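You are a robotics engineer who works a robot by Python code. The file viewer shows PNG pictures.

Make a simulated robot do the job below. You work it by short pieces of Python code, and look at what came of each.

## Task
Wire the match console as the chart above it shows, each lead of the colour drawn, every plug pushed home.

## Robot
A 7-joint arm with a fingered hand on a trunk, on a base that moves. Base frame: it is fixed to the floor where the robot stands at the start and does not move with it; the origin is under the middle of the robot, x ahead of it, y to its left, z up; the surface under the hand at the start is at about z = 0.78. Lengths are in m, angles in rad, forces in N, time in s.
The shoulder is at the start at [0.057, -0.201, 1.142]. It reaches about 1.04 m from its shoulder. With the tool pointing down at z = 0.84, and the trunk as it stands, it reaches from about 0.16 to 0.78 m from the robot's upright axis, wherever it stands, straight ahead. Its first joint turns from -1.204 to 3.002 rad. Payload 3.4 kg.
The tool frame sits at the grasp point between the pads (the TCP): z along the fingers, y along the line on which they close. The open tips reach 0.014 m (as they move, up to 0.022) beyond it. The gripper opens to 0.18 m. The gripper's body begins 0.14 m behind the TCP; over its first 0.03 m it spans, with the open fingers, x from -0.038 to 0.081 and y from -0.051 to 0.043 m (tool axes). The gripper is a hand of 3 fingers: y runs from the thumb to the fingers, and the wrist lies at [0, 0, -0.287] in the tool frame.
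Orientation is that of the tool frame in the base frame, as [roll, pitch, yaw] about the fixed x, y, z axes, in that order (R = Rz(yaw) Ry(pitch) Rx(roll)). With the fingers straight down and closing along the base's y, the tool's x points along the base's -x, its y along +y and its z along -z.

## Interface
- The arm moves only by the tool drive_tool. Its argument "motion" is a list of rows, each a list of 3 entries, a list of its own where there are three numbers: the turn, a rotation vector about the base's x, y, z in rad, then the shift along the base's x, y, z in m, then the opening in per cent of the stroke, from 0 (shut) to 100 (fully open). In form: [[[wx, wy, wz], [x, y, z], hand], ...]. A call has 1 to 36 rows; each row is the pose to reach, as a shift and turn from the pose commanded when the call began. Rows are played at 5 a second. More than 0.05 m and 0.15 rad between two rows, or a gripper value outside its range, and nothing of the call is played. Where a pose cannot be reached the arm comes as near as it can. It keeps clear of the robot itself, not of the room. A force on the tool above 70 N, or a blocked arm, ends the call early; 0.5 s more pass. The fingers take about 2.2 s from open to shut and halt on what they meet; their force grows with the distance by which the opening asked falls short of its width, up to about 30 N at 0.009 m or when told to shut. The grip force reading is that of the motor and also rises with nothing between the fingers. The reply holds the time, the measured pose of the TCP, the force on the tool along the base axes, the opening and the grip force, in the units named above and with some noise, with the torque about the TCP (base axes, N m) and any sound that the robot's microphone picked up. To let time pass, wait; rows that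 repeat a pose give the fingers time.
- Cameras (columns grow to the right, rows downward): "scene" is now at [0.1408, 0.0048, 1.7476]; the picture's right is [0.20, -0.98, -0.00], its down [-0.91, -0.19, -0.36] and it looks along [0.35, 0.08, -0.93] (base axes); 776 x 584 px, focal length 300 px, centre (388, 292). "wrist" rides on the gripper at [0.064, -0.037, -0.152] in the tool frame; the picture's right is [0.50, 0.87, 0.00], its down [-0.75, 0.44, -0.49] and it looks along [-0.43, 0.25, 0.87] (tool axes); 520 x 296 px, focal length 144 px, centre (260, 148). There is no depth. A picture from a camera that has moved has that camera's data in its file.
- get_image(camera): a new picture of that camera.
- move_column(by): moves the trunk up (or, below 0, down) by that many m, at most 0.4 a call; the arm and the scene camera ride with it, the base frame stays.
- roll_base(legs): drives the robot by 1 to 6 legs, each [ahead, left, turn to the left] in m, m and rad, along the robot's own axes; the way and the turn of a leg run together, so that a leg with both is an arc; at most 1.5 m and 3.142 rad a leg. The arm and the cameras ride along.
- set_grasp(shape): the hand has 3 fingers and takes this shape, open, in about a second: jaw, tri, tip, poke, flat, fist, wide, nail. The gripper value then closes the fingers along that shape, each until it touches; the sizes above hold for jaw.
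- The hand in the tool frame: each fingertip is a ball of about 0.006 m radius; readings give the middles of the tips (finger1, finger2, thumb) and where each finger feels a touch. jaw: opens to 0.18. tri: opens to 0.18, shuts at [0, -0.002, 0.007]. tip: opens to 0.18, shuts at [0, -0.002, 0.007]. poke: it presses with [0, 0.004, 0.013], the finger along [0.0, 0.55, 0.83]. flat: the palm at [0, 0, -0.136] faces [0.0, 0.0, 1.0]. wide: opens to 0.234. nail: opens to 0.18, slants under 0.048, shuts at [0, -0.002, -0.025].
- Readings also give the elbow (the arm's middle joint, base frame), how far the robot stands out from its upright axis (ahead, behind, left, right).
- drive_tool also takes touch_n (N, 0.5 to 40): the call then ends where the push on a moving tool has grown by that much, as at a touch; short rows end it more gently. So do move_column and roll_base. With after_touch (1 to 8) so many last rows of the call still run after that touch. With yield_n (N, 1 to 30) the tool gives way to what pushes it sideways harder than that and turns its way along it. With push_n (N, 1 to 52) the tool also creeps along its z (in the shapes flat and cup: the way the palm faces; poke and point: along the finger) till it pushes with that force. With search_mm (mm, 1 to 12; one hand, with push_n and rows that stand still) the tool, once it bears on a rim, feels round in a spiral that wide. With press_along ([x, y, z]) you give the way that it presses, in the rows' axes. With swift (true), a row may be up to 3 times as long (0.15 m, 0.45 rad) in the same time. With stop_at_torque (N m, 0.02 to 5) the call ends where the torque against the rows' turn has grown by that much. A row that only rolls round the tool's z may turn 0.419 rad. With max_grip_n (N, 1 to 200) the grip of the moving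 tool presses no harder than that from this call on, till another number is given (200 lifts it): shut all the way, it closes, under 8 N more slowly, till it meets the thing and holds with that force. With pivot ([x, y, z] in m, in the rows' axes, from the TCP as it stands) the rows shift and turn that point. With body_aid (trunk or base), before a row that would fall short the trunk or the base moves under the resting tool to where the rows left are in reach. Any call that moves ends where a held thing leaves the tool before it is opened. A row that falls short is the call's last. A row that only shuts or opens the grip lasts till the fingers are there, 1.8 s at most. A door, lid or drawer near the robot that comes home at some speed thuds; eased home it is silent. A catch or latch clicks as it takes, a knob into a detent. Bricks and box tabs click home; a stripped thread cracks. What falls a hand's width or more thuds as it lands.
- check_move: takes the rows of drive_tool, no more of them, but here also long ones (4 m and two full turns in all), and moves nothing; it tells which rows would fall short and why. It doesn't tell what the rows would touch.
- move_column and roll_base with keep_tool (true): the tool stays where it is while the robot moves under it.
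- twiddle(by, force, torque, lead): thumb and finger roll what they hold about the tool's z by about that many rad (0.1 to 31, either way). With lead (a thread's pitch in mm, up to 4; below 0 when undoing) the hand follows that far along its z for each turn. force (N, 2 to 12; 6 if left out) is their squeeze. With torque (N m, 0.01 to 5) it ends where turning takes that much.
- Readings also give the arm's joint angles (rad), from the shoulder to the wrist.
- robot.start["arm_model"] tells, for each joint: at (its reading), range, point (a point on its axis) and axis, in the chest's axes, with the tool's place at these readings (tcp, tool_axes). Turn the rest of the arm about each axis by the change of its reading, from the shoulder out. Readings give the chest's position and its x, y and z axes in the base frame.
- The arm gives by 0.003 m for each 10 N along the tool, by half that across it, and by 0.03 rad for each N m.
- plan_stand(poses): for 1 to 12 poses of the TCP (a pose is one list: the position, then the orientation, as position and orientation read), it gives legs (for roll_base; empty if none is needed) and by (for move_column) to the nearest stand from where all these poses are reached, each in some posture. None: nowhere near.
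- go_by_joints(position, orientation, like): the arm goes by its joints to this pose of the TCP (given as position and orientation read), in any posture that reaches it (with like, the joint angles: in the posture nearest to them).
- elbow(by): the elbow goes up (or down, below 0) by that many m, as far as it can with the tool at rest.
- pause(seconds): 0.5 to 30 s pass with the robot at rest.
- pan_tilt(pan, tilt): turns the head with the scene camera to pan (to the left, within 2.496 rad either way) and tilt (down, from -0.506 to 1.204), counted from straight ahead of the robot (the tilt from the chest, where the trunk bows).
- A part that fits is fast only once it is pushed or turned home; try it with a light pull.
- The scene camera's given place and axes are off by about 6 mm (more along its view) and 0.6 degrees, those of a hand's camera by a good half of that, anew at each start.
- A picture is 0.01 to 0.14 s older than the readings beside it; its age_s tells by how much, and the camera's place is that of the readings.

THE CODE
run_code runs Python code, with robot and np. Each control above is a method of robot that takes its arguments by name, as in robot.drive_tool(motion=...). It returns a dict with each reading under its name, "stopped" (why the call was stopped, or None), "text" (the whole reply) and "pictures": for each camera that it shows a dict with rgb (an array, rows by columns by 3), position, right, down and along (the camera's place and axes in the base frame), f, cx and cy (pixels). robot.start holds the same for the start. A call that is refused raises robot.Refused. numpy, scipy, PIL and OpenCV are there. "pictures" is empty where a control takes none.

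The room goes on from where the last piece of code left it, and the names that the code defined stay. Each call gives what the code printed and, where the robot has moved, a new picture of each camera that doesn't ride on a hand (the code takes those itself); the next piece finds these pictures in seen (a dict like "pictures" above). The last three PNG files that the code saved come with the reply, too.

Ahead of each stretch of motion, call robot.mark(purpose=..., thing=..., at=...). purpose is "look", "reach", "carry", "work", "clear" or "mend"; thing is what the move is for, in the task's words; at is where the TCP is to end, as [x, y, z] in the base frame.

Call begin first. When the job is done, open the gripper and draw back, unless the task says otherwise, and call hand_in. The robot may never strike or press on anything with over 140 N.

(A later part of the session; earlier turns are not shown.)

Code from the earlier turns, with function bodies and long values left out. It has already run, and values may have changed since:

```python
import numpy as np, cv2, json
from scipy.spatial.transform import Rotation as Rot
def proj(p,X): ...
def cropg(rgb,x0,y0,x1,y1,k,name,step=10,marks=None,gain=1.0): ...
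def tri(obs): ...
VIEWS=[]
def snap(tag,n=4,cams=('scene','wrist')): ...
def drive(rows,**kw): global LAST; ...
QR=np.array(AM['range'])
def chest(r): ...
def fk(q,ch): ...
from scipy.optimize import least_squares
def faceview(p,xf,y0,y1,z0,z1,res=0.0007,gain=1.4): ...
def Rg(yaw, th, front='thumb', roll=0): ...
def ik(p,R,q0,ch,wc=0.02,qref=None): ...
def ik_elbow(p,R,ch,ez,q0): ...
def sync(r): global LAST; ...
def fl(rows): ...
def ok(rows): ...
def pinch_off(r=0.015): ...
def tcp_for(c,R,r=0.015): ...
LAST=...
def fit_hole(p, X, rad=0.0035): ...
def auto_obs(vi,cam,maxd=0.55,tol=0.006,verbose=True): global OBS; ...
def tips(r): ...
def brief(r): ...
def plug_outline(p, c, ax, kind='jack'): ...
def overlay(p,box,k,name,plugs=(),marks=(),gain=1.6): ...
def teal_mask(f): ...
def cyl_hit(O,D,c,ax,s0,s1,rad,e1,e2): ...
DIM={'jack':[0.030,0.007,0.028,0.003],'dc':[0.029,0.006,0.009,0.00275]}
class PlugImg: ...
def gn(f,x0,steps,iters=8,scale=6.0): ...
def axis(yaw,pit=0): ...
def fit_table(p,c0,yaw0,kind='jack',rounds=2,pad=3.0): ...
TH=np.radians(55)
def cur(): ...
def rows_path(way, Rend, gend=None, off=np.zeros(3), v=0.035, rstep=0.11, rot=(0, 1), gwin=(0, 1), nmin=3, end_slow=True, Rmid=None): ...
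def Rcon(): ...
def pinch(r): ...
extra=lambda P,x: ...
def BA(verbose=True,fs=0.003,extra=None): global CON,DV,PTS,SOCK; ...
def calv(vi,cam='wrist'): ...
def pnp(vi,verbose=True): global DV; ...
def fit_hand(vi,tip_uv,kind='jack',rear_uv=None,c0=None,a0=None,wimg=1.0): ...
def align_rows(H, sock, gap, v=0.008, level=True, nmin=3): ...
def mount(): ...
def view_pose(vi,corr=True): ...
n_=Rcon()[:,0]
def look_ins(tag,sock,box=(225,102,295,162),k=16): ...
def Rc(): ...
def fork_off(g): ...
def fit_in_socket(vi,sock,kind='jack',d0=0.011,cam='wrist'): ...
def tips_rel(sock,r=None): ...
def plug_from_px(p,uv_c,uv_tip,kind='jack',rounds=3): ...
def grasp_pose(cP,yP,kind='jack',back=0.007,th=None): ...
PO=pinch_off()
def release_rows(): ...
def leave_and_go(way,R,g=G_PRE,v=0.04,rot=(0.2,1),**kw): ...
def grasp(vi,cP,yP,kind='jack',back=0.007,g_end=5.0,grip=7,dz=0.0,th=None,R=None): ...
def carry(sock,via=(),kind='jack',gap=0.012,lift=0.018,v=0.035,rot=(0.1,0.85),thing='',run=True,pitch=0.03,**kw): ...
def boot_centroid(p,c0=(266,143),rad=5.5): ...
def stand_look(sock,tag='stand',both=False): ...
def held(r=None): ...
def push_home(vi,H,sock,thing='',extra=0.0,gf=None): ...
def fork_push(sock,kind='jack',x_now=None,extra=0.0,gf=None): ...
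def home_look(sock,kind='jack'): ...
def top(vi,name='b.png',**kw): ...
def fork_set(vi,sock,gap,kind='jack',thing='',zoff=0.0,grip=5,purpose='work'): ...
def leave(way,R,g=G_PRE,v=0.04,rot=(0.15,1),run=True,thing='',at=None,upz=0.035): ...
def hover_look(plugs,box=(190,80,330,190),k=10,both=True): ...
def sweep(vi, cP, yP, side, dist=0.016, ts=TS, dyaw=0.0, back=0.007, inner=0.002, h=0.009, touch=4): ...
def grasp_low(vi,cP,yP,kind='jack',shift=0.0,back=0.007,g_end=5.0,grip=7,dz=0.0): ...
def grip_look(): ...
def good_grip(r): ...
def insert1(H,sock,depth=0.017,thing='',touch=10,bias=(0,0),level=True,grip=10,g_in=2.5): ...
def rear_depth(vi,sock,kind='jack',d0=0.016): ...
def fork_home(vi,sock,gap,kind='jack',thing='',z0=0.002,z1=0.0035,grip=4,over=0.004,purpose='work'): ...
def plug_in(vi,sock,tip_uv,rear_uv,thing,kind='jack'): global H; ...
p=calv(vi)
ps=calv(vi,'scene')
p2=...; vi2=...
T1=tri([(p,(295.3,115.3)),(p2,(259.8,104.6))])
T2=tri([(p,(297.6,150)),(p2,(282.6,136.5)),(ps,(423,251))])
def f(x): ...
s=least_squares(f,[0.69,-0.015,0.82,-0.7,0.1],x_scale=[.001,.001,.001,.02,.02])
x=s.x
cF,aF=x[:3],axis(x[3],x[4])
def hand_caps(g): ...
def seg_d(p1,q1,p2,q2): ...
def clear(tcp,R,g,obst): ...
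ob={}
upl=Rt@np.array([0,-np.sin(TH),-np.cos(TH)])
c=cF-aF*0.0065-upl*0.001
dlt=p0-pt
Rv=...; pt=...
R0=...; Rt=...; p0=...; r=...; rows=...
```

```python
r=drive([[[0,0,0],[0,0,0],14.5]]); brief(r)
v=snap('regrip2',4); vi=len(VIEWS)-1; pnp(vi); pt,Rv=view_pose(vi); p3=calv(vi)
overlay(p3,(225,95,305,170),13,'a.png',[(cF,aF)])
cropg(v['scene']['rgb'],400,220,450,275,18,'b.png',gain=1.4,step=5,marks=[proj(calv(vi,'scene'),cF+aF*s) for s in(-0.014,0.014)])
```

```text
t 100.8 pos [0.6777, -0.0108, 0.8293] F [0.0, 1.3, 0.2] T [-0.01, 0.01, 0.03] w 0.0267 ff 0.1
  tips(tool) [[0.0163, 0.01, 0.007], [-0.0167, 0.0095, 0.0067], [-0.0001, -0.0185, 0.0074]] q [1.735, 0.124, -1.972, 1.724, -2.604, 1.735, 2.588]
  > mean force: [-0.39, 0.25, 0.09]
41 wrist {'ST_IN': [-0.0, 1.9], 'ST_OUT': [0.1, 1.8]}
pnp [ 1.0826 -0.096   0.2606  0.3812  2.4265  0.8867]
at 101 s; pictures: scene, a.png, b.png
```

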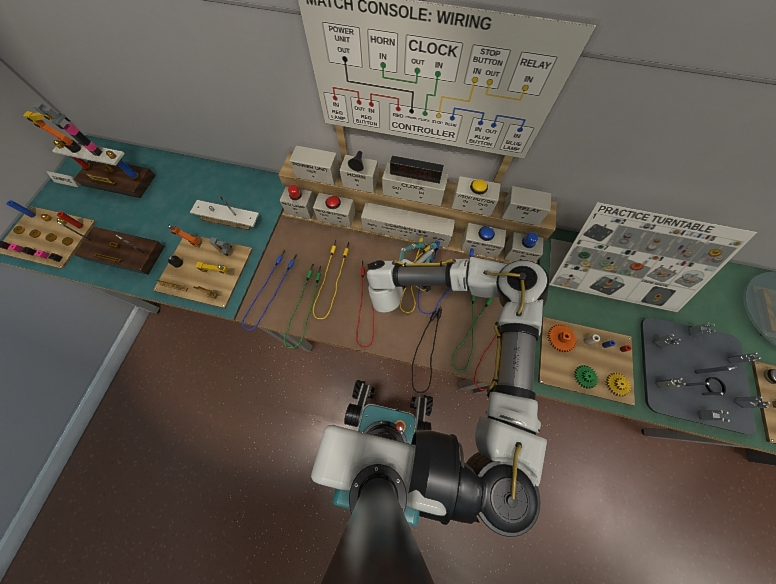

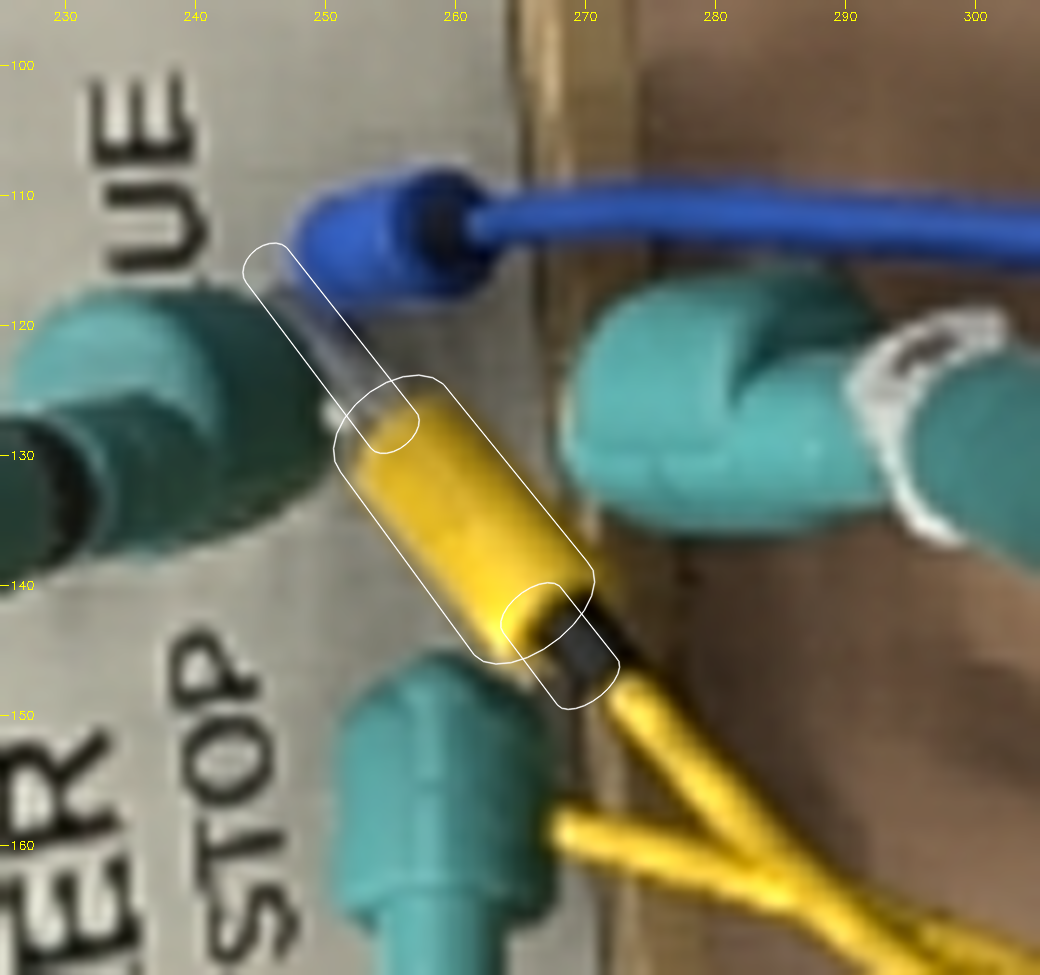

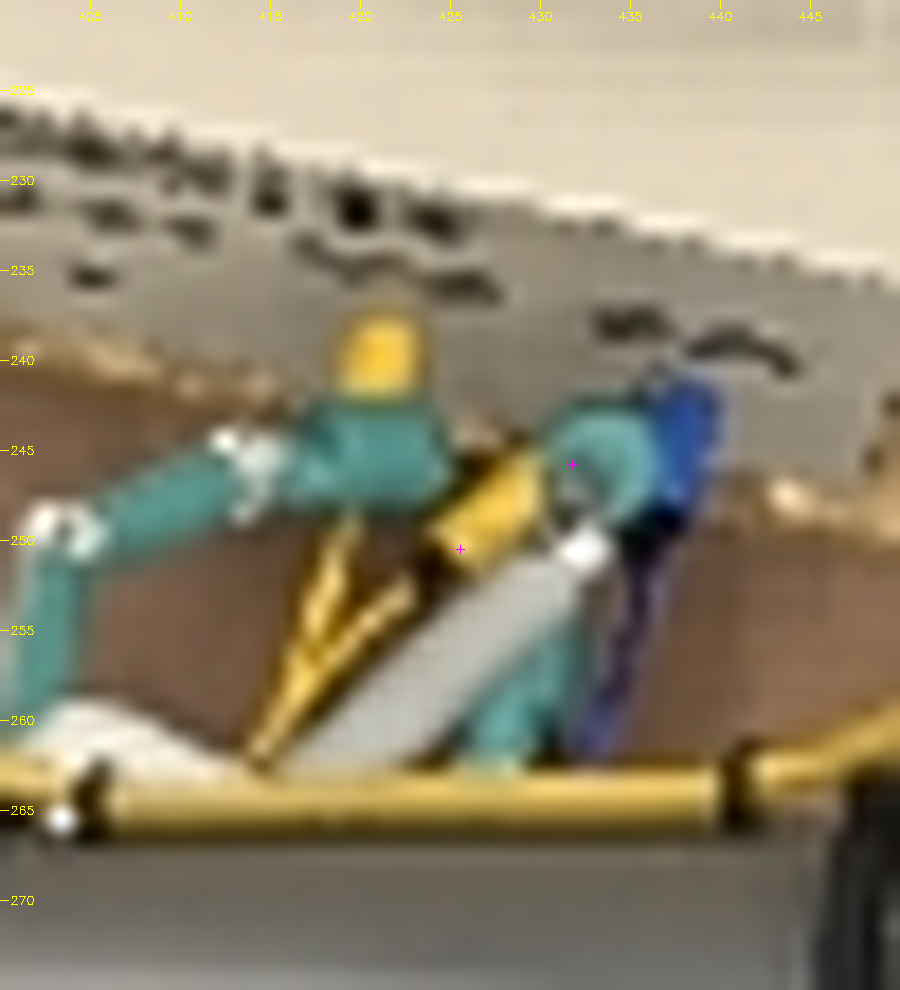

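```python
p0,R0=cur(); c0=p0+R0@PO; upl=R0@np.array([0,-np.sin(TH),-np.cos(TH)])
Rt=Rot.from_rotvec(aF*np.radians(10)).as_matrix()@R0
rows=rows_path([c0-upl*0.0045-aF*0.0005],Rt,14.5,off=PO,v=0.004,rstep=0.08,nmin=2)
if ok(rows):
    r=drive(rows); brief(r)
    v=snap('regrip3',3,cams=('wrist',)); cropg(v['wrist']['rgb'],225,100,295,160,12,'a.png',gain=1.6)
    if r.get('touch') is None or np.linalg.norm(r['force'])<2.5:
        r=drive([[[0,0,0],[0,0,0],11],[[0,0,0],-aF*0.001,6.8],[[0,0,0],-aF*0.001,6.8]],max_grip_n=7); brief(r); grip_look(); print(good_grip(r))
```

```text
t 102.4 pos [0.6779, -0.0106, 0.8239] F [0.0, 0.8, 0.9] T [-0.02, 0.0, -0.02] w 0.0267 ff 0.1
  tips(tool) [[0.0163, 0.01, 0.007], [-0.0167, 0.0095, 0.0067], [-0.0001, -0.0185, 0.0074]] q [1.7, 0.157, -1.995, 1.792, -2.747, 1.738, 2.752]
t 104.0 pos [0.678, -0.0113, 0.8233] F [0.1, -0.2, -0.5] T [0.0, 0.01, -0.03] w 0.0177 ff 7.0
  tips(tool) [[0.0116, 0.0058, 0.0052], [-0.0122, 0.0063, 0.0068], [0.0001, -0.0118, 0.0058]] q [1.698, 0.155, -1.993, 1.792, -2.745, 1.74, 2.751]
  > touch: [[0.0065, 0.005, 0.004], [-0.0077, 0.0037, 0.0046], [-0.0001, -0.0078, 0.0082]]
True
at 104 s; pictures: scene, a.png, b.png
```

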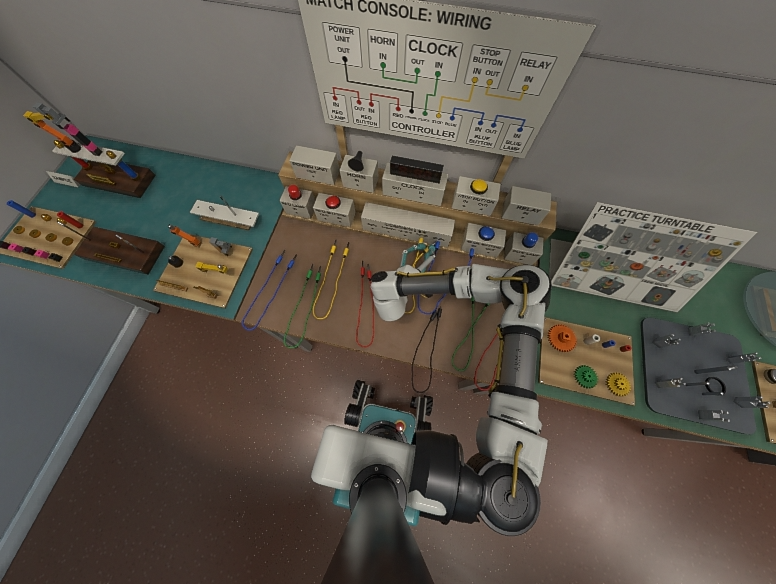

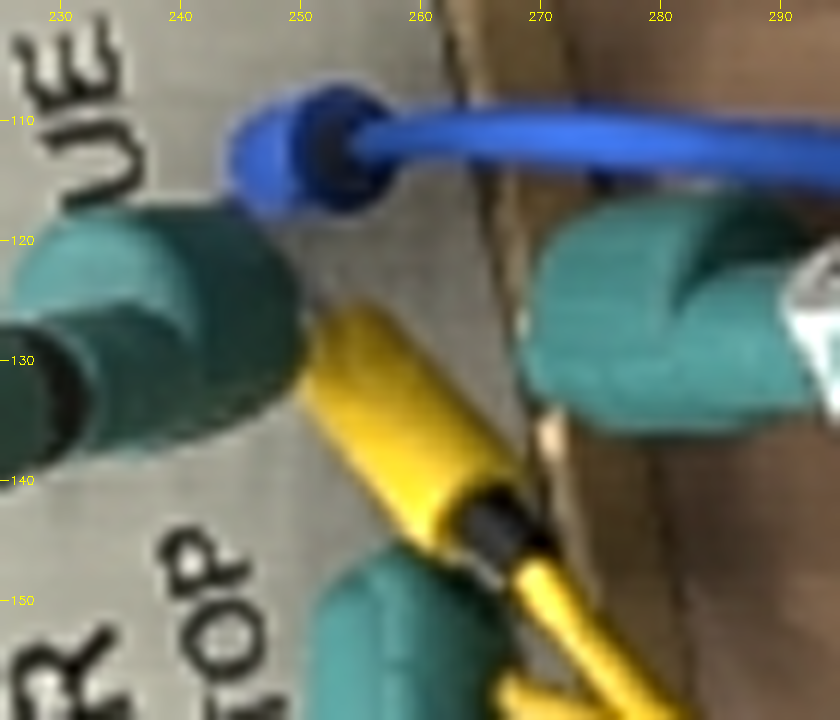

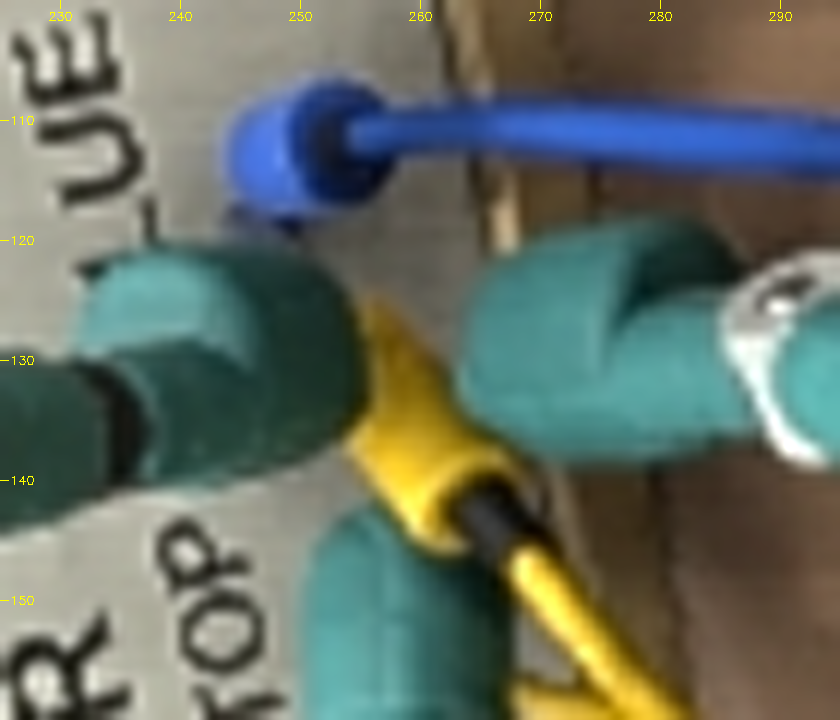

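```python
off=pinch(LAST); p0,R0=cur(); c0=p0+R0@off
Rt=Rg(np.radians(-20),TH+0.10); goal=np.array([0.655,-0.05,0.90])
rows=rows_path([c0+[-0.013,0.004,0.018],goal],Rt,off=off,v=0.012,rot=(0.15,1))
if ok(rows):
    robot.mark(purpose='carry',thing='yellow lead to STOP BUTTON IN',at=list(map(float,SOCK['ST_IN']-n_*0.063-Rg(CON[0],TH)@off)))
    r=drive(rows,touch_n=4,max_grip_n=11); brief(r)
    v=snap('tw',4); vi=len(VIEWS)-1; pnp(vi,False)
    cropg(v['wrist']['rgb'],200,80,460,296,4.5,'a.png',gain=1.6,step=20)
    top(vi,name='c.png',x0=0.8,y0=0.2,w=0.45,h=0.42,res=0.0005,grid=0.05)
```

```text
t 109.1 pos [0.6531, -0.0499, 0.9081] F [-0.2, 0.4, -0.4] T [0.0, 0.0, -0.01] w 0.0161 ff 10.3
  tips(tool) [[0.0105, 0.0075, 0.0059], [-0.0108, 0.0076, 0.0059], [0.0, -0.0101, 0.0053]] q [1.99, 0.241, -1.998, 1.925, -2.365, 1.655, 2.117]
  > touch: [[0.0067, 0.0057, 0.0051], [-0.0075, 0.0062, 0.0054], [-0.0003, -0.0065, 0.0084]]
at 109 s; pictures: scene, a.png, c.png
```

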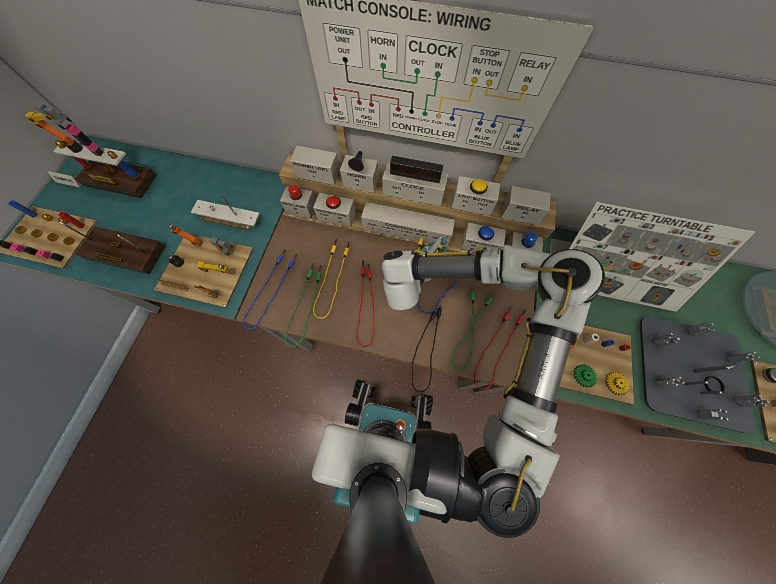

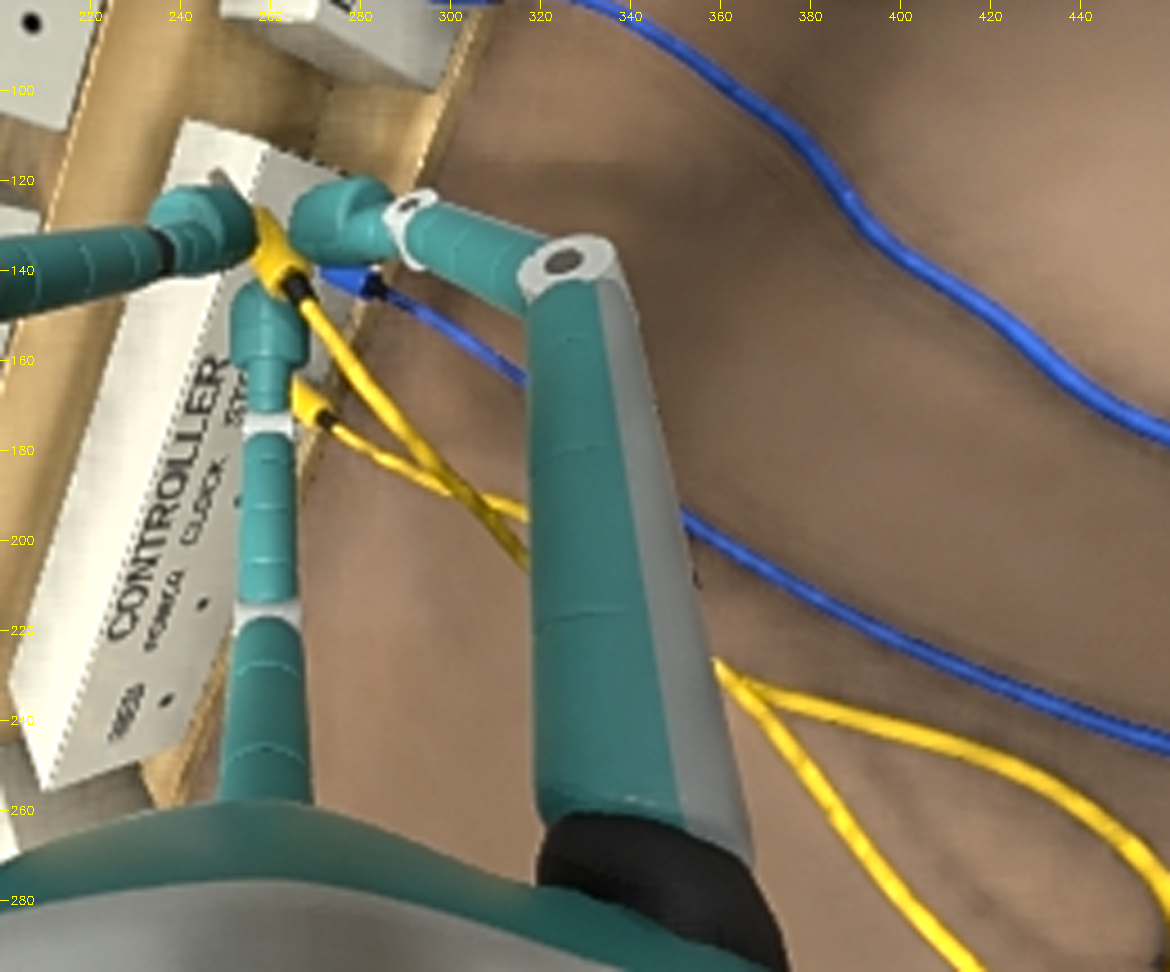

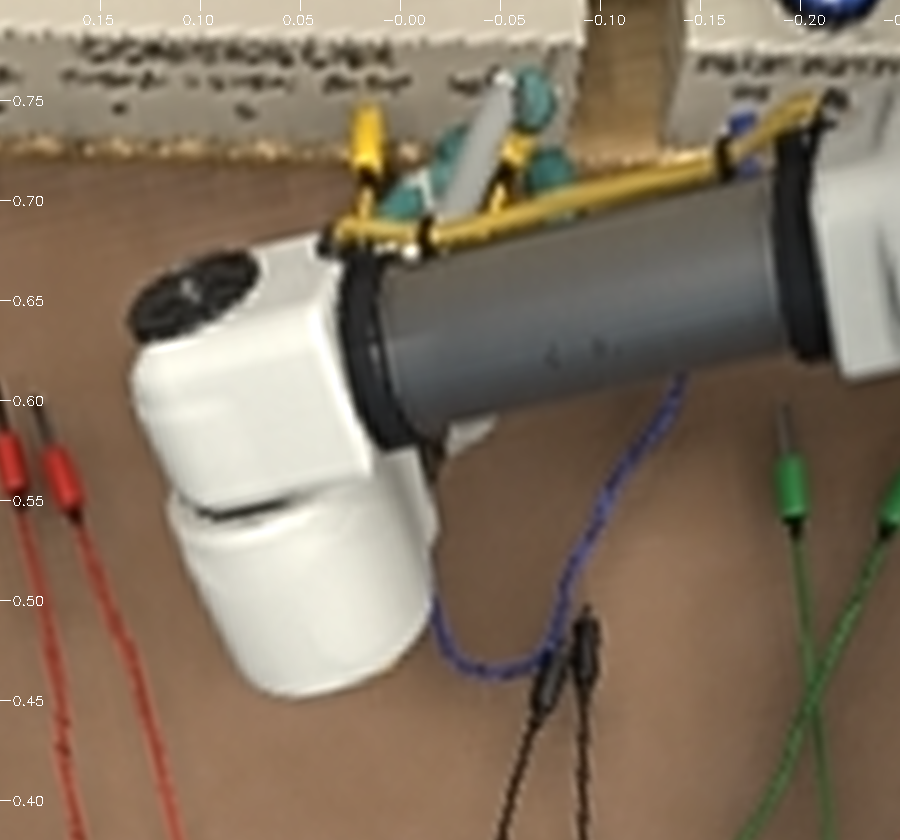

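```python
r=carry('ST_IN',via=[[0.685,-0.08,0.938]],thing='yellow lead to STOP BUTTON IN',v=0.025,rot=(0,0.8),lift=0,gap=0.015,pitch=0.0)
if r: vi=stand_look('ST_IN',both=True); top(vi,x0=0.85,y0=0.2,w=0.5,h=0.47,res=0.0006,grid=0.05)
```

```text
rows 7
t 111.2 pos [0.7283, -0.0937, 0.9529] F [0.0, 0.0, -0.4] T [-0.01, -0.01, -0.01] w 0.0155 ff 10.3
  tips(tool) [[0.0105, 0.0075, 0.0059], [-0.011, 0.007, 0.0067], [0.0, -0.0101, 0.0053]] q [2.131, 0.578, -2.033, 1.894, -2.314, 1.103, 1.625]
  > touch: [[0.0073, 0.0064, 0.0062], [-0.0073, 0.0059, 0.0057], [-0.001, -0.006, 0.0084]]
45 wrist {'BB_OUT': [1.3, 1.5], 'CLK_IN': [1.2, 0.8], 'ST_IN': [1.1, 0.6], 'ST_OUT': [1.1, 0.6]}
pnp [ 0.6241 -0.4696 -0.0844  0.9923  1.5014  0.8111]
at 112 s; pictures: scene, a.png, b.png
```

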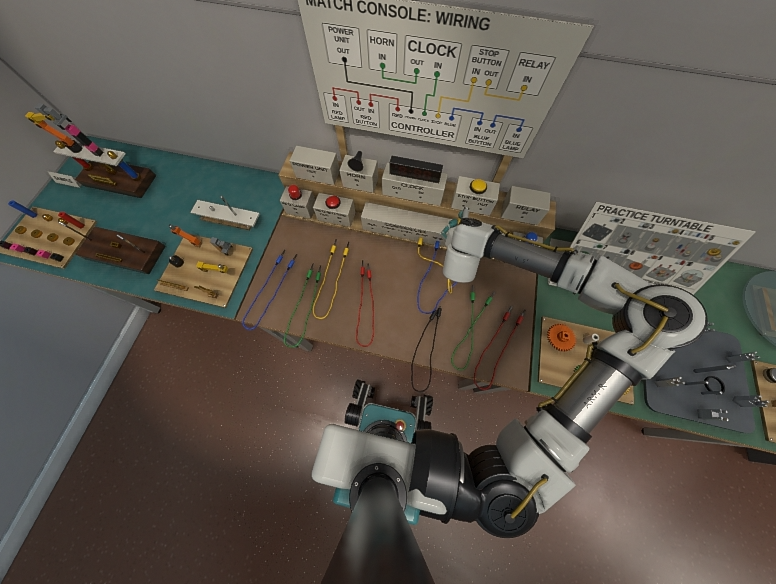

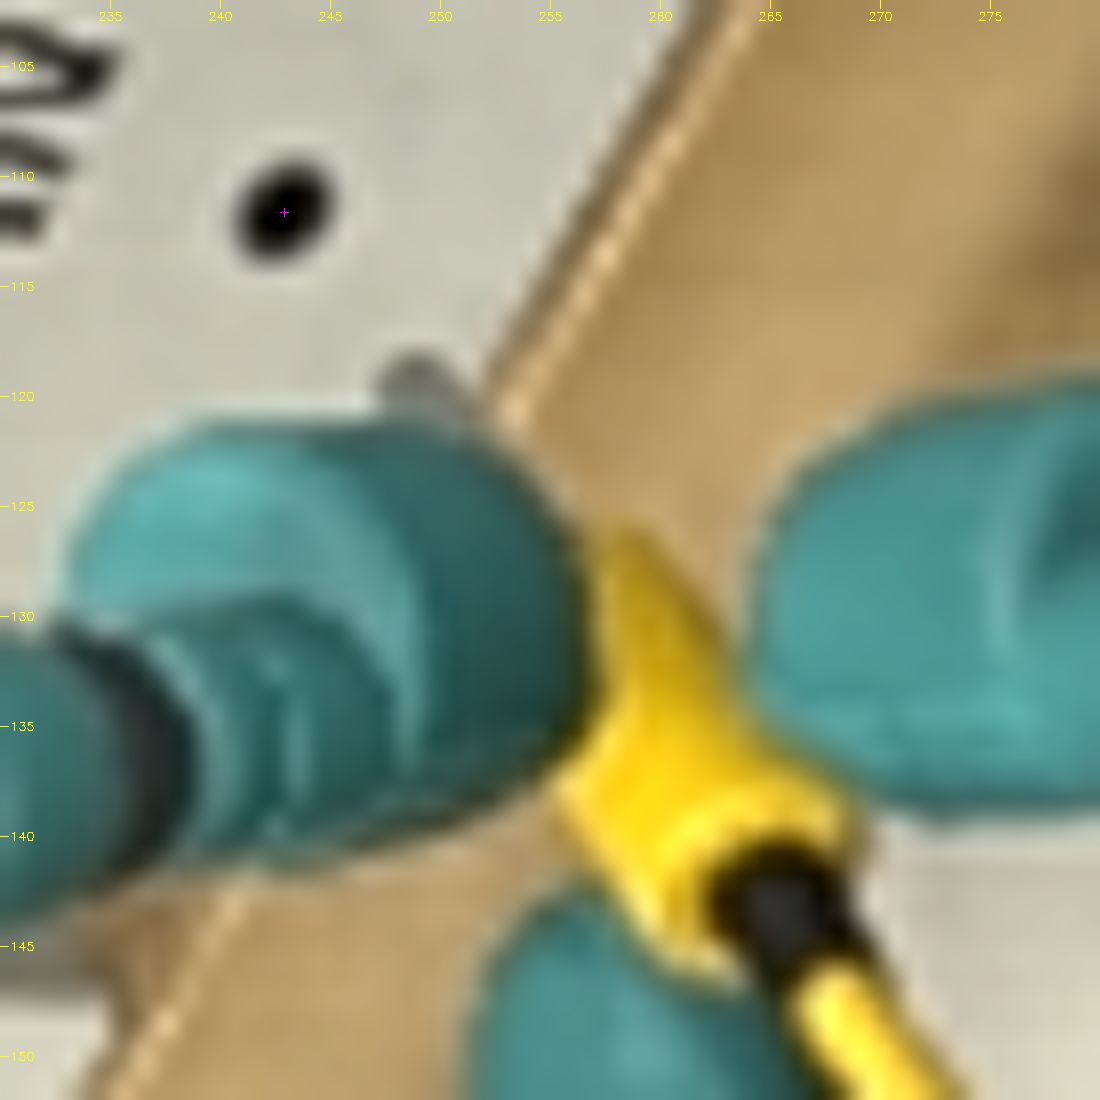

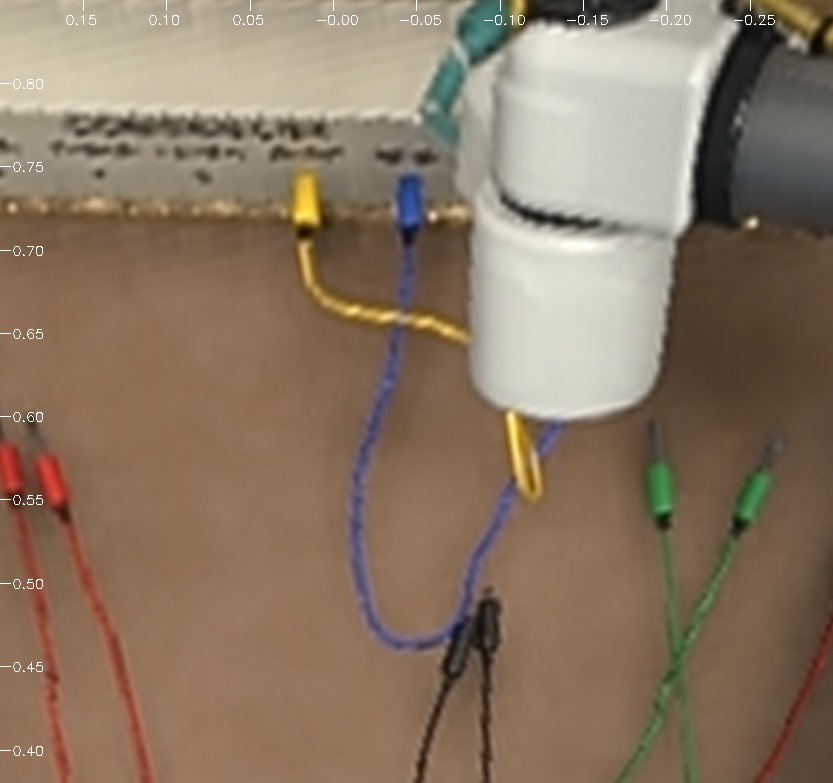

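```python
def fit_hand(vi,tip_uv,rear_uv,kind='jack',up_off=0.0,sig_up=0.001):
    p=calv(vi); pt,Rt=view_pose(vi); r=VIEWS[vi]['r']; pin=pt+Rt@pinch(r); L,Rb,Lp,Rp=DIM[kind]
    a0=Rt@Rg(0,TH).T@np.array([1.,0,0]); y0=np.arctan2(a0[1],a0[0]); c0=pin+0.007*a0
    def pri(x):
        c=x[:3]; a=axis(x[3],x[4]); l=np.cross([0,0,1],a); l/=np.linalg.norm(l); u=np.cross(a,l); d=pin-c
        out=[d@l/0.0005,(d@u+up_off)/sig_up,(x[3]-y0)/0.1,(x[4]-np.arcsin(a0[2]))/0.2,(-d@a-0.007)/0.005]
        if tip_uv is not None: out+=list((proj(p,c+a*(L/2+Lp-0.003))-tip_uv)/0.3)
        if rear_uv is not None: out+=list((proj(p,c-a*L/2)-rear_uv)/0.4)
        return np.array(out)
    x=least_squares(pri,np.r_[c0,y0,np.arcsin(a0[2])],x_scale=[.001,.001,.001,.02,.02]).x
    c=x[:3]; a=axis(x[3],x[4]); tip=c+a*(L/2+Lp)
    print('yaw-con %.1f pitch %.1f'%(np.degrees(x[3]-CON[0]),np.degrees(x[4])),'pinch from front %.4f'%(L/2+(c-pin)@a),'res',np.round(pri(x),1))
    return dict(c=c,a=a,tip=tip,tip_t=Rt.T@(tip-pt),a_t=Rt.T@a,c_t=Rt.T@(c-pt),pt=pt,Rt=Rt,kind=kind,vi=vi)
H=fit_hand(vi,(249.2,120.1),(264.3,142.0),up_off=0.0035); print(Rc().T@(H['tip']-SOCK['ST_IN'])*1000)
overlay(calv(vi),(230,102,280,152),20,'a.png',[(H['c'],H['a'])])
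```

```text
yaw-con 1.1 pitch -9.1 pinch from front 0.0215 res [-0.  -0.   0.2 -0.8  0.1 -0.  -0.   0.   0. ]
[-15.6077   2.7051  -3.6075]
at 112 s; pictures: a.png
```

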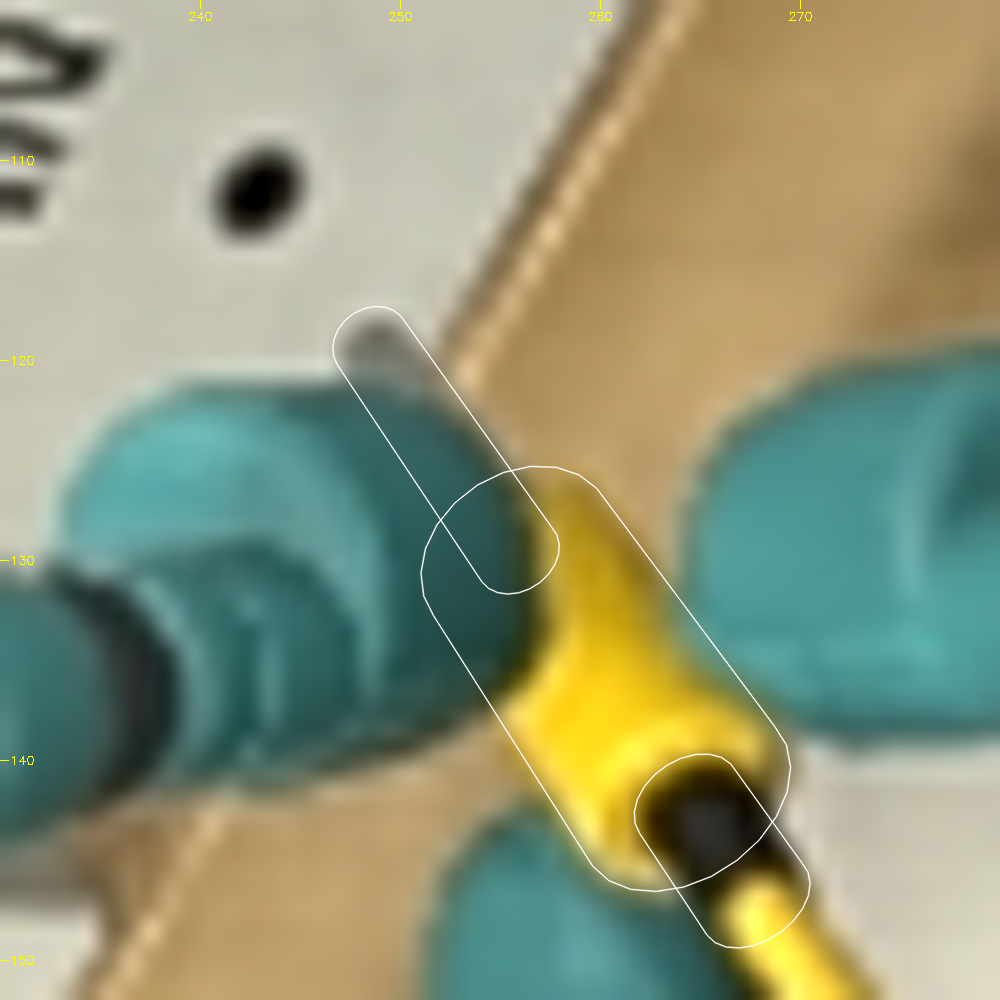

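```python
rows=align_rows(H,'ST_IN',0.0055,v=0.006)
if ok(rows):
    r=drive(rows,max_grip_n=9); brief(r); vi=stand_look('ST_IN')
```

```text
t 113.8 pos [0.7359, -0.0955, 0.9473] F [-0.4, 0.3, -0.2] T [-0.02, 0.0, -0.04] w 0.0162 ff 9.4
  tips(tool) [[0.0105, 0.0075, 0.0059], [-0.011, 0.007, 0.0067], [-0.0003, -0.011, 0.0063]] q [2.094, 0.555, -2.058, 1.967, -2.562, 1.204, 1.812]
  > touch: [[0.0079, 0.0053, 0.0046], [-0.0064, 0.0047, 0.0048], [-0.0008, -0.0068, 0.0079]]
46 wrist {'C_RED': [2.0, 0.8], 'BB_OUT': [2.2, 0.5], 'CLK_IN': [2.1, 0.2], 'ST_OUT': [2.1, -0.0]}
pnp [ 0.7678 -1.2331 -0.868   1.0636  1.412  -0.383 ]
at 115 s; pictures: scene, a.png
```

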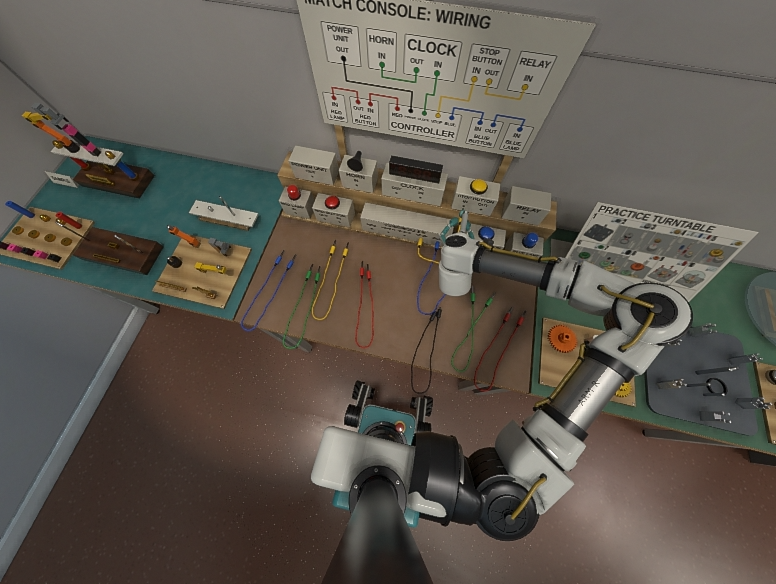

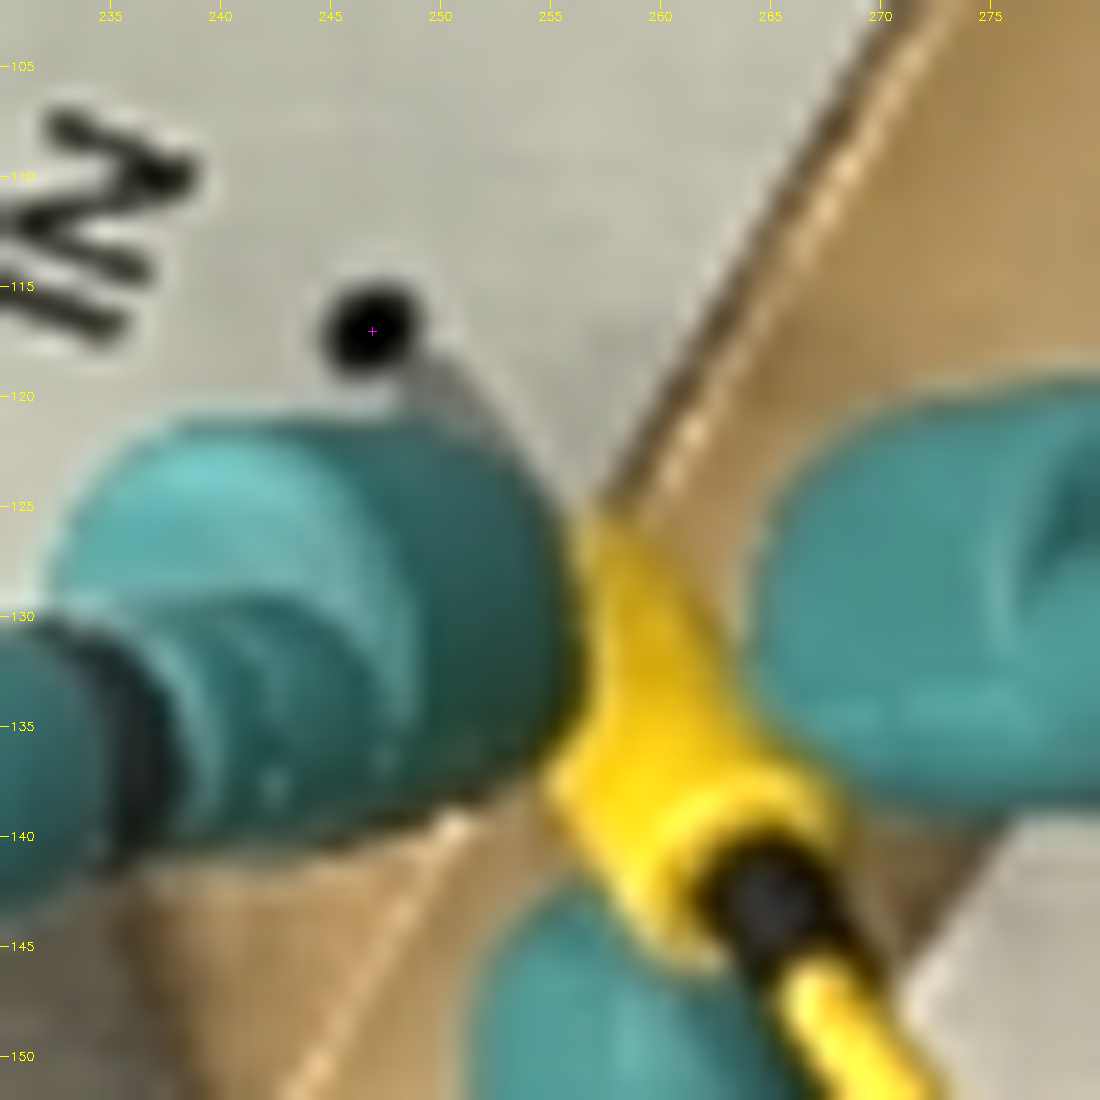

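```python
H=fit_hand(vi,(249.8,120.1),(263.7,141.7),up_off=0.004)
thing='yellow plug into STOP BUTTON IN'
vi,e2=insert1(H,'ST_IN',depth=0.009,thing=thing,touch=7,grip=9,g_in=6.8)
def push_yield(sock,depth_now,grip=16,g=2.5,over=0.006,Lp=0.030,touch=22):
    rem=Lp+over-depth_now; m=int(np.ceil(rem/0.004))
    r=drive([[[0,0,0],n_*rem*i/m,g] for i in range(1,m+1)],max_grip_n=grip,yield_n=1,touch_n=touch); brief(r); print(np.round(tips_rel(sock),1).tolist()); return 'snap' in r['text']
if e2[0]>0.005 and held():
    push_yield('ST_IN',e2[0]); vi=home_look('ST_IN')
else: look_ins('chk','ST_IN')
```

```text
yaw-con -0.2 pitch -2.0 pinch from front 0.0218 res [-0.  -0.   0.1 -1.   0.2 -0.  -0.   0.1  0. ]
tip - socket [-5.   0.1 -2.1]
t 116.7 pos [0.7509, -0.0969, 0.9496] F [-0.5, 0.0, 0.0] T [-0.04, 0.03, -0.03] w 0.0164 ff 9.1
  tips(tool) [[0.0105, 0.0075, 0.0059], [-0.0109, 0.006, 0.006], [-0.0003, -0.011, 0.0063]] q [2.066, 0.543, -2.065, 1.936, -2.62, 1.197, 1.829]
  > touch: [[0.0067, 0.005, 0.0049], [-0.006, 0.0051, 0.0047], [0.0002, -0.0068, 0.0083]]
tip now [ 9.3 -0.6  0.6]
t 118.6 pos [0.7722, -0.0967, 0.9483] F [-8.4, 1.2, -0.5] T [0.02, 0.03, 0.0] w 0.0167 ff 15.7
  tips(tool) [[0.0105, 0.0075, 0.0059], [-0.01, 0.0069, 0.006], [0.0003, -0.0078, 0.0045]] q [2.047, 0.532, -2.054, 1.855, -2.611, 1.141, 1.787]
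  > touch: [[0.0065, 0.0052, 0.0047], [-0.0073, 0.0058, 0.0052], [-0.0002, -0.0046, 0.0057]]
  > heard: snap
[[-21.8, -10.6, -2.6], [-21.1, 9.9, -2.1], [-16.7, -0.4, 11.9]]
fork by picture [-20.2  -0.8  -2.8]
at 119 s; pictures: scene, a.png
```

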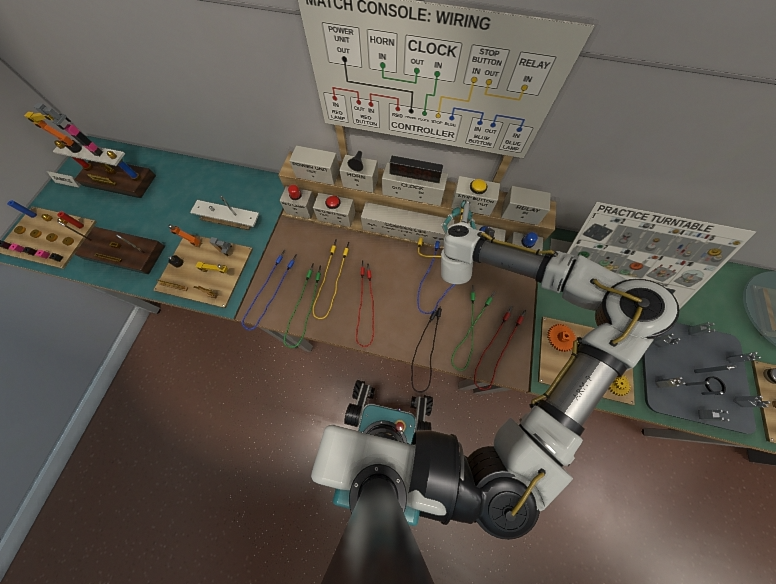

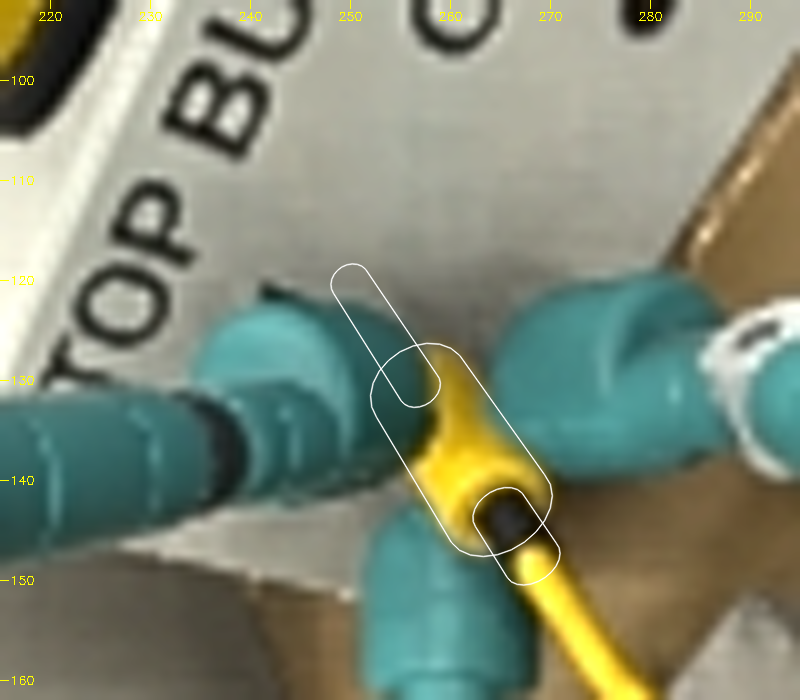

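```python
r=drive([[[0,0,0],n_*0.004,2.5]],max_grip_n=16); brief(r); print(np.round(tips_rel('ST_IN'),1).tolist())
cropg(VIEWS[2]['wrist']['rgb'],270,5,490,75,6,'a.png',gain=1.6,step=20)
v=snap('g2',4,cams=('scene','wrist')); vi=len(VIEWS)-1
top(vi,x0=0.76,y0=0.1,w=0.52,h=0.56,res=0.0006,grid=0.05)
ch=chest(LAST)
def reach(c,R,dbase=(0,0),dz=0,q0=None):
    ch=chest(LAST); ch=(ch[0]+[dbase[0],dbase[1],dz],ch[1])
    q,e=ik(np.array(c)-R@PO,R,np.array([1.9,0.4,-2.1,1.9,-2.3,1.4,2.1]) if q0 is None else q0,ch)
    return np.round(q,2).tolist(),round(e,3),'margin',round(np.minimum(q-QR[:,0],QR[:,1]-q).min(),2),'elbow',np.round(fk(q,ch)[2][3],2).tolist()
for n,y in(('G2a',4),('G2b',-22),('R2a',-20),('R2b',-20),('Kb',0)):
    for db in((0,0),(-0.08,0),(-0.05,-0.12)): print(n,db,*reach(PTS['p_'+n],Rg(np.radians(y),TH),db))
for s_ in('BB_OUT','BL','RELAY','ST_OUT','C_CLK','CLK_IN'):
    for db in((0,0),(-0.08,0),(-0.05,-0.12)): print(s_,db,*reach(SOCK[s_]-n_*0.02,Rg(CON[0],TH),db))
```

```text
t 119.1 pos [0.7755, -0.0968, 0.9499] F [-13.7, 0.8, 0.4] T [-0.02, 0.05, -0.02] w 0.0167 ff 16.2
  tips(tool) [[0.0105, 0.0075, 0.0059], [-0.01, 0.0069, 0.006], [0.0003, -0.0078, 0.0045]] q [2.046, 0.532, -2.053, 1.848, -2.609, 1.136, 1.784]
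  > touch: [[0.0073, 0.006, 0.0055], [-0.0071, 0.0058, 0.005], [0.0006, -0.0041, 0.0058]]
[[-18.5, -10.6, -1.0], [-17.9, 9.9, -0.5], [-13.4, -0.5, 13.5]]
G2a (0, 0) [0.18, 0.88, -0.29, 2.4, -2.86, 1.21, 0.76] 0.0 margin 0.01 elbow [0.1, -0.49, 0.89]
G2a (-0.08, 0) [0.88, 1.05, -1.0, 2.18, -2.79, 1.1, 1.11] 0.001 margin 0.07 elbow [0.14, -0.52, 1.0]
G2a (-0.05, -0.12) [1.63, 0.69, -1.88, 2.21, -2.82, 1.37, 1.73] 0.0 margin 0.05 elbow [0.32, -0.54, 1.11]
G2b (0, 0) [1.66, 0.91, -1.96, 2.35, -2.79, 1.65, 1.97] 0.0 margin 0.07 elbow [0.32, -0.49, 1.12]
G2b (-0.08, 0) [1.63, 0.87, -1.87, 2.13, -2.75, 1.5, 1.85] 0.0 margin 0.11 elbow [0.25, -0.48, 1.12]
G2b (-0.05, -0.12) [1.82, 0.42, -2.1, 2.07, -2.53, 1.64, 2.22] 0.0 margin 0.33 elbow [0.37, -0.45, 1.17]
R2a (0, 0) [2.05, 0.95, -2.5, 2.48, -2.86, 1.5, 2.19] 0.002 margin 0.0 elbow [0.29, -0.5, 1.2]
R2a (-0.08, 0) [1.32, 1.17, -1.54, 2.27, -2.86, 1.41, 1.63] 0.0 margin 0.0 elbow [0.14, -0.54, 1.08]
R2a (-0.05, -0.12) [1.77, 0.66, -2.08, 2.29, -2.69, 1.68, 2.14] 0.0 margin 0.18 elbow [0.33, -0.54, 1.15]
R2b (0, 0) [2.17, 1.16, -2.57, 2.46, -2.86, 1.35, 2.01] 0.105 margin 0.0 elbow [0.22, -0.55, 1.2]
R2b (-0.08, 0) [1.33, 1.29, -1.56, 2.26, -2.85, 1.28, 1.6] 0.0 margin 0.01 elbow [0.11, -0.56, 1.09]
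R2b (-0.05, -0.12) [1.66, 0.89, -1.96, 2.34, -2.8, 1.64, 1.96] 0.0 margin 0.07 elbow [0.27, -0.6, 1.12]
Kb (0, 0) [1.83, 0.33, -2.21, 2.48, -2.72, 1.75, 2.32] 0.001 margin 0.04 elbow [0.43, -0.3, 1.17]
Kb (-0.08, 0) [1.71, 0.57, -2.0, 2.32, -2.79, 1.56, 1.95] 0.0 margin 0.07 elbow [0.32, -0.38, 1.13]
Kb (-0.05, -0.12) [1.81, 0.09, -2.07, 2.14, -2.55, 1.66, 2.24] 0.0 margin 0.31 elbow [0.39, -0.33, 1.17]
BB_OUT (0, 0) [1.25, 1.02, -1.3, 2.01, -2.69, 1.09, 1.21] 0.0 margin 0.17 elbow [0.27, -0.51, 1.05]
BB_OUT (-0.08, 0) [1.39, 0.9, -1.42, 1.73, -2.61, 0.95, 1.15] 0.0 margin 0.25 elbow [0.23, -0.48, 1.07]
BB_OUT (-0.05, -0.12) [1.62, 0.65, -1.72, 1.8, -2.65, 1.15, 1.49] 0.0 margin 0.21 elbow [0.33, -0.53, 1.11]
BL (0, 0) [1.09, 1.24, -1.12, 1.93, -2.56, 0.83, 1.0] 0.0 margin 0.31 elbow [0.19, -0.55, 1.07]
BL (-0.08, 0) [1.16, 1.07, -1.13, 1.65, -2.47, 0.78, 0.83] 0.0 margin 0.39 elbow [0.16, -0.52, 1.05]
BL (-0.05, -0.12) [1.52, 0.93, -1.6, 1.84, -2.64, 0.99, 1.3] 0.0 margin 0.22 elbow [0.26, -0.61, 1.1]
RELAY (0, 0) [1.57, 1.07, -1.37, 1.76, -2.31, 0.98, 0.89] 0.0 margin 0.56 elbow [0.27, -0.52, 1.12]
RELAY (-0.08, 0) [1.65, 0.9, -1.47, 1.45, -2.22, 0.86, 0.78] 0.0 margin 0.64 elbow [0.24, -0.48, 1.13]
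RELAY (-0.05, -0.12) [1.76, 0.74, -1.6, 1.6, -2.35, 1.03, 1.11] 0.0 margin 0.51 elbow [0.31, -0.56, 1.16]
ST_OUT (0, 0) [1.76, 0.79, -1.6, 1.78, -2.39, 1.13, 1.21] 0.0 margin 0.47 elbow [0.35, -0.45, 1.16]
ST_OUT (-0.08, 0) [1.77, 0.66, -1.63, 1.46, -2.32, 0.97, 1.08] 0.0 margin 0.54 elbow [0.3, -0.41, 1.16]
ST_OUT (-0.05, -0.12) [1.86, 0.43, -1.75, 1.48, -2.34, 1.1, 1.34] 0.0 margin 0.53 elbow [0.37, -0.45, 1.2]
C_CLK (0, 0) [1.78, 0.16, -1.92, 1.66, -2.52, 1.32, 1.82] 0.0 margin 0.34 elbow [0.44, -0.23, 1.16]
C_CLK (-0.08, 0) [1.73, 0.14, -1.88, 1.39, -2.5, 1.14, 1.64] 0.0 margin 0.36 elbow [0.36, -0.22, 1.15]
C_CLK (-0.05, -0.12) [1.7, -0.14, -1.85, 1.18, -2.47, 1.22, 1.65] 0.0 margin 0.27 elbow [0.38, -0.24, 1.13]
CLK_IN (0, 0) [1.92, 0.27, -1.8, 1.53, -2.32, 1.21, 1.51] 0.0 margin 0.54 elbow [0.43, -0.27, 1.22]
CLK_IN (-0.08, 0) [1.86, 0.2, -1.78, 1.21, -2.28, 1.05, 1.31] 0.0 margin 0.59 elbow [0.36, -0.24, 1.2]
CLK_IN (-0.05, -0.12) [1.86, -0.07, -1.77, 1.04, -2.26, 1.13, 1.37] 0.0 margin 0.33 elbow [0.39, -0.26, 1.2]
at 119 s; pictures: scene, a.png, b.png
```

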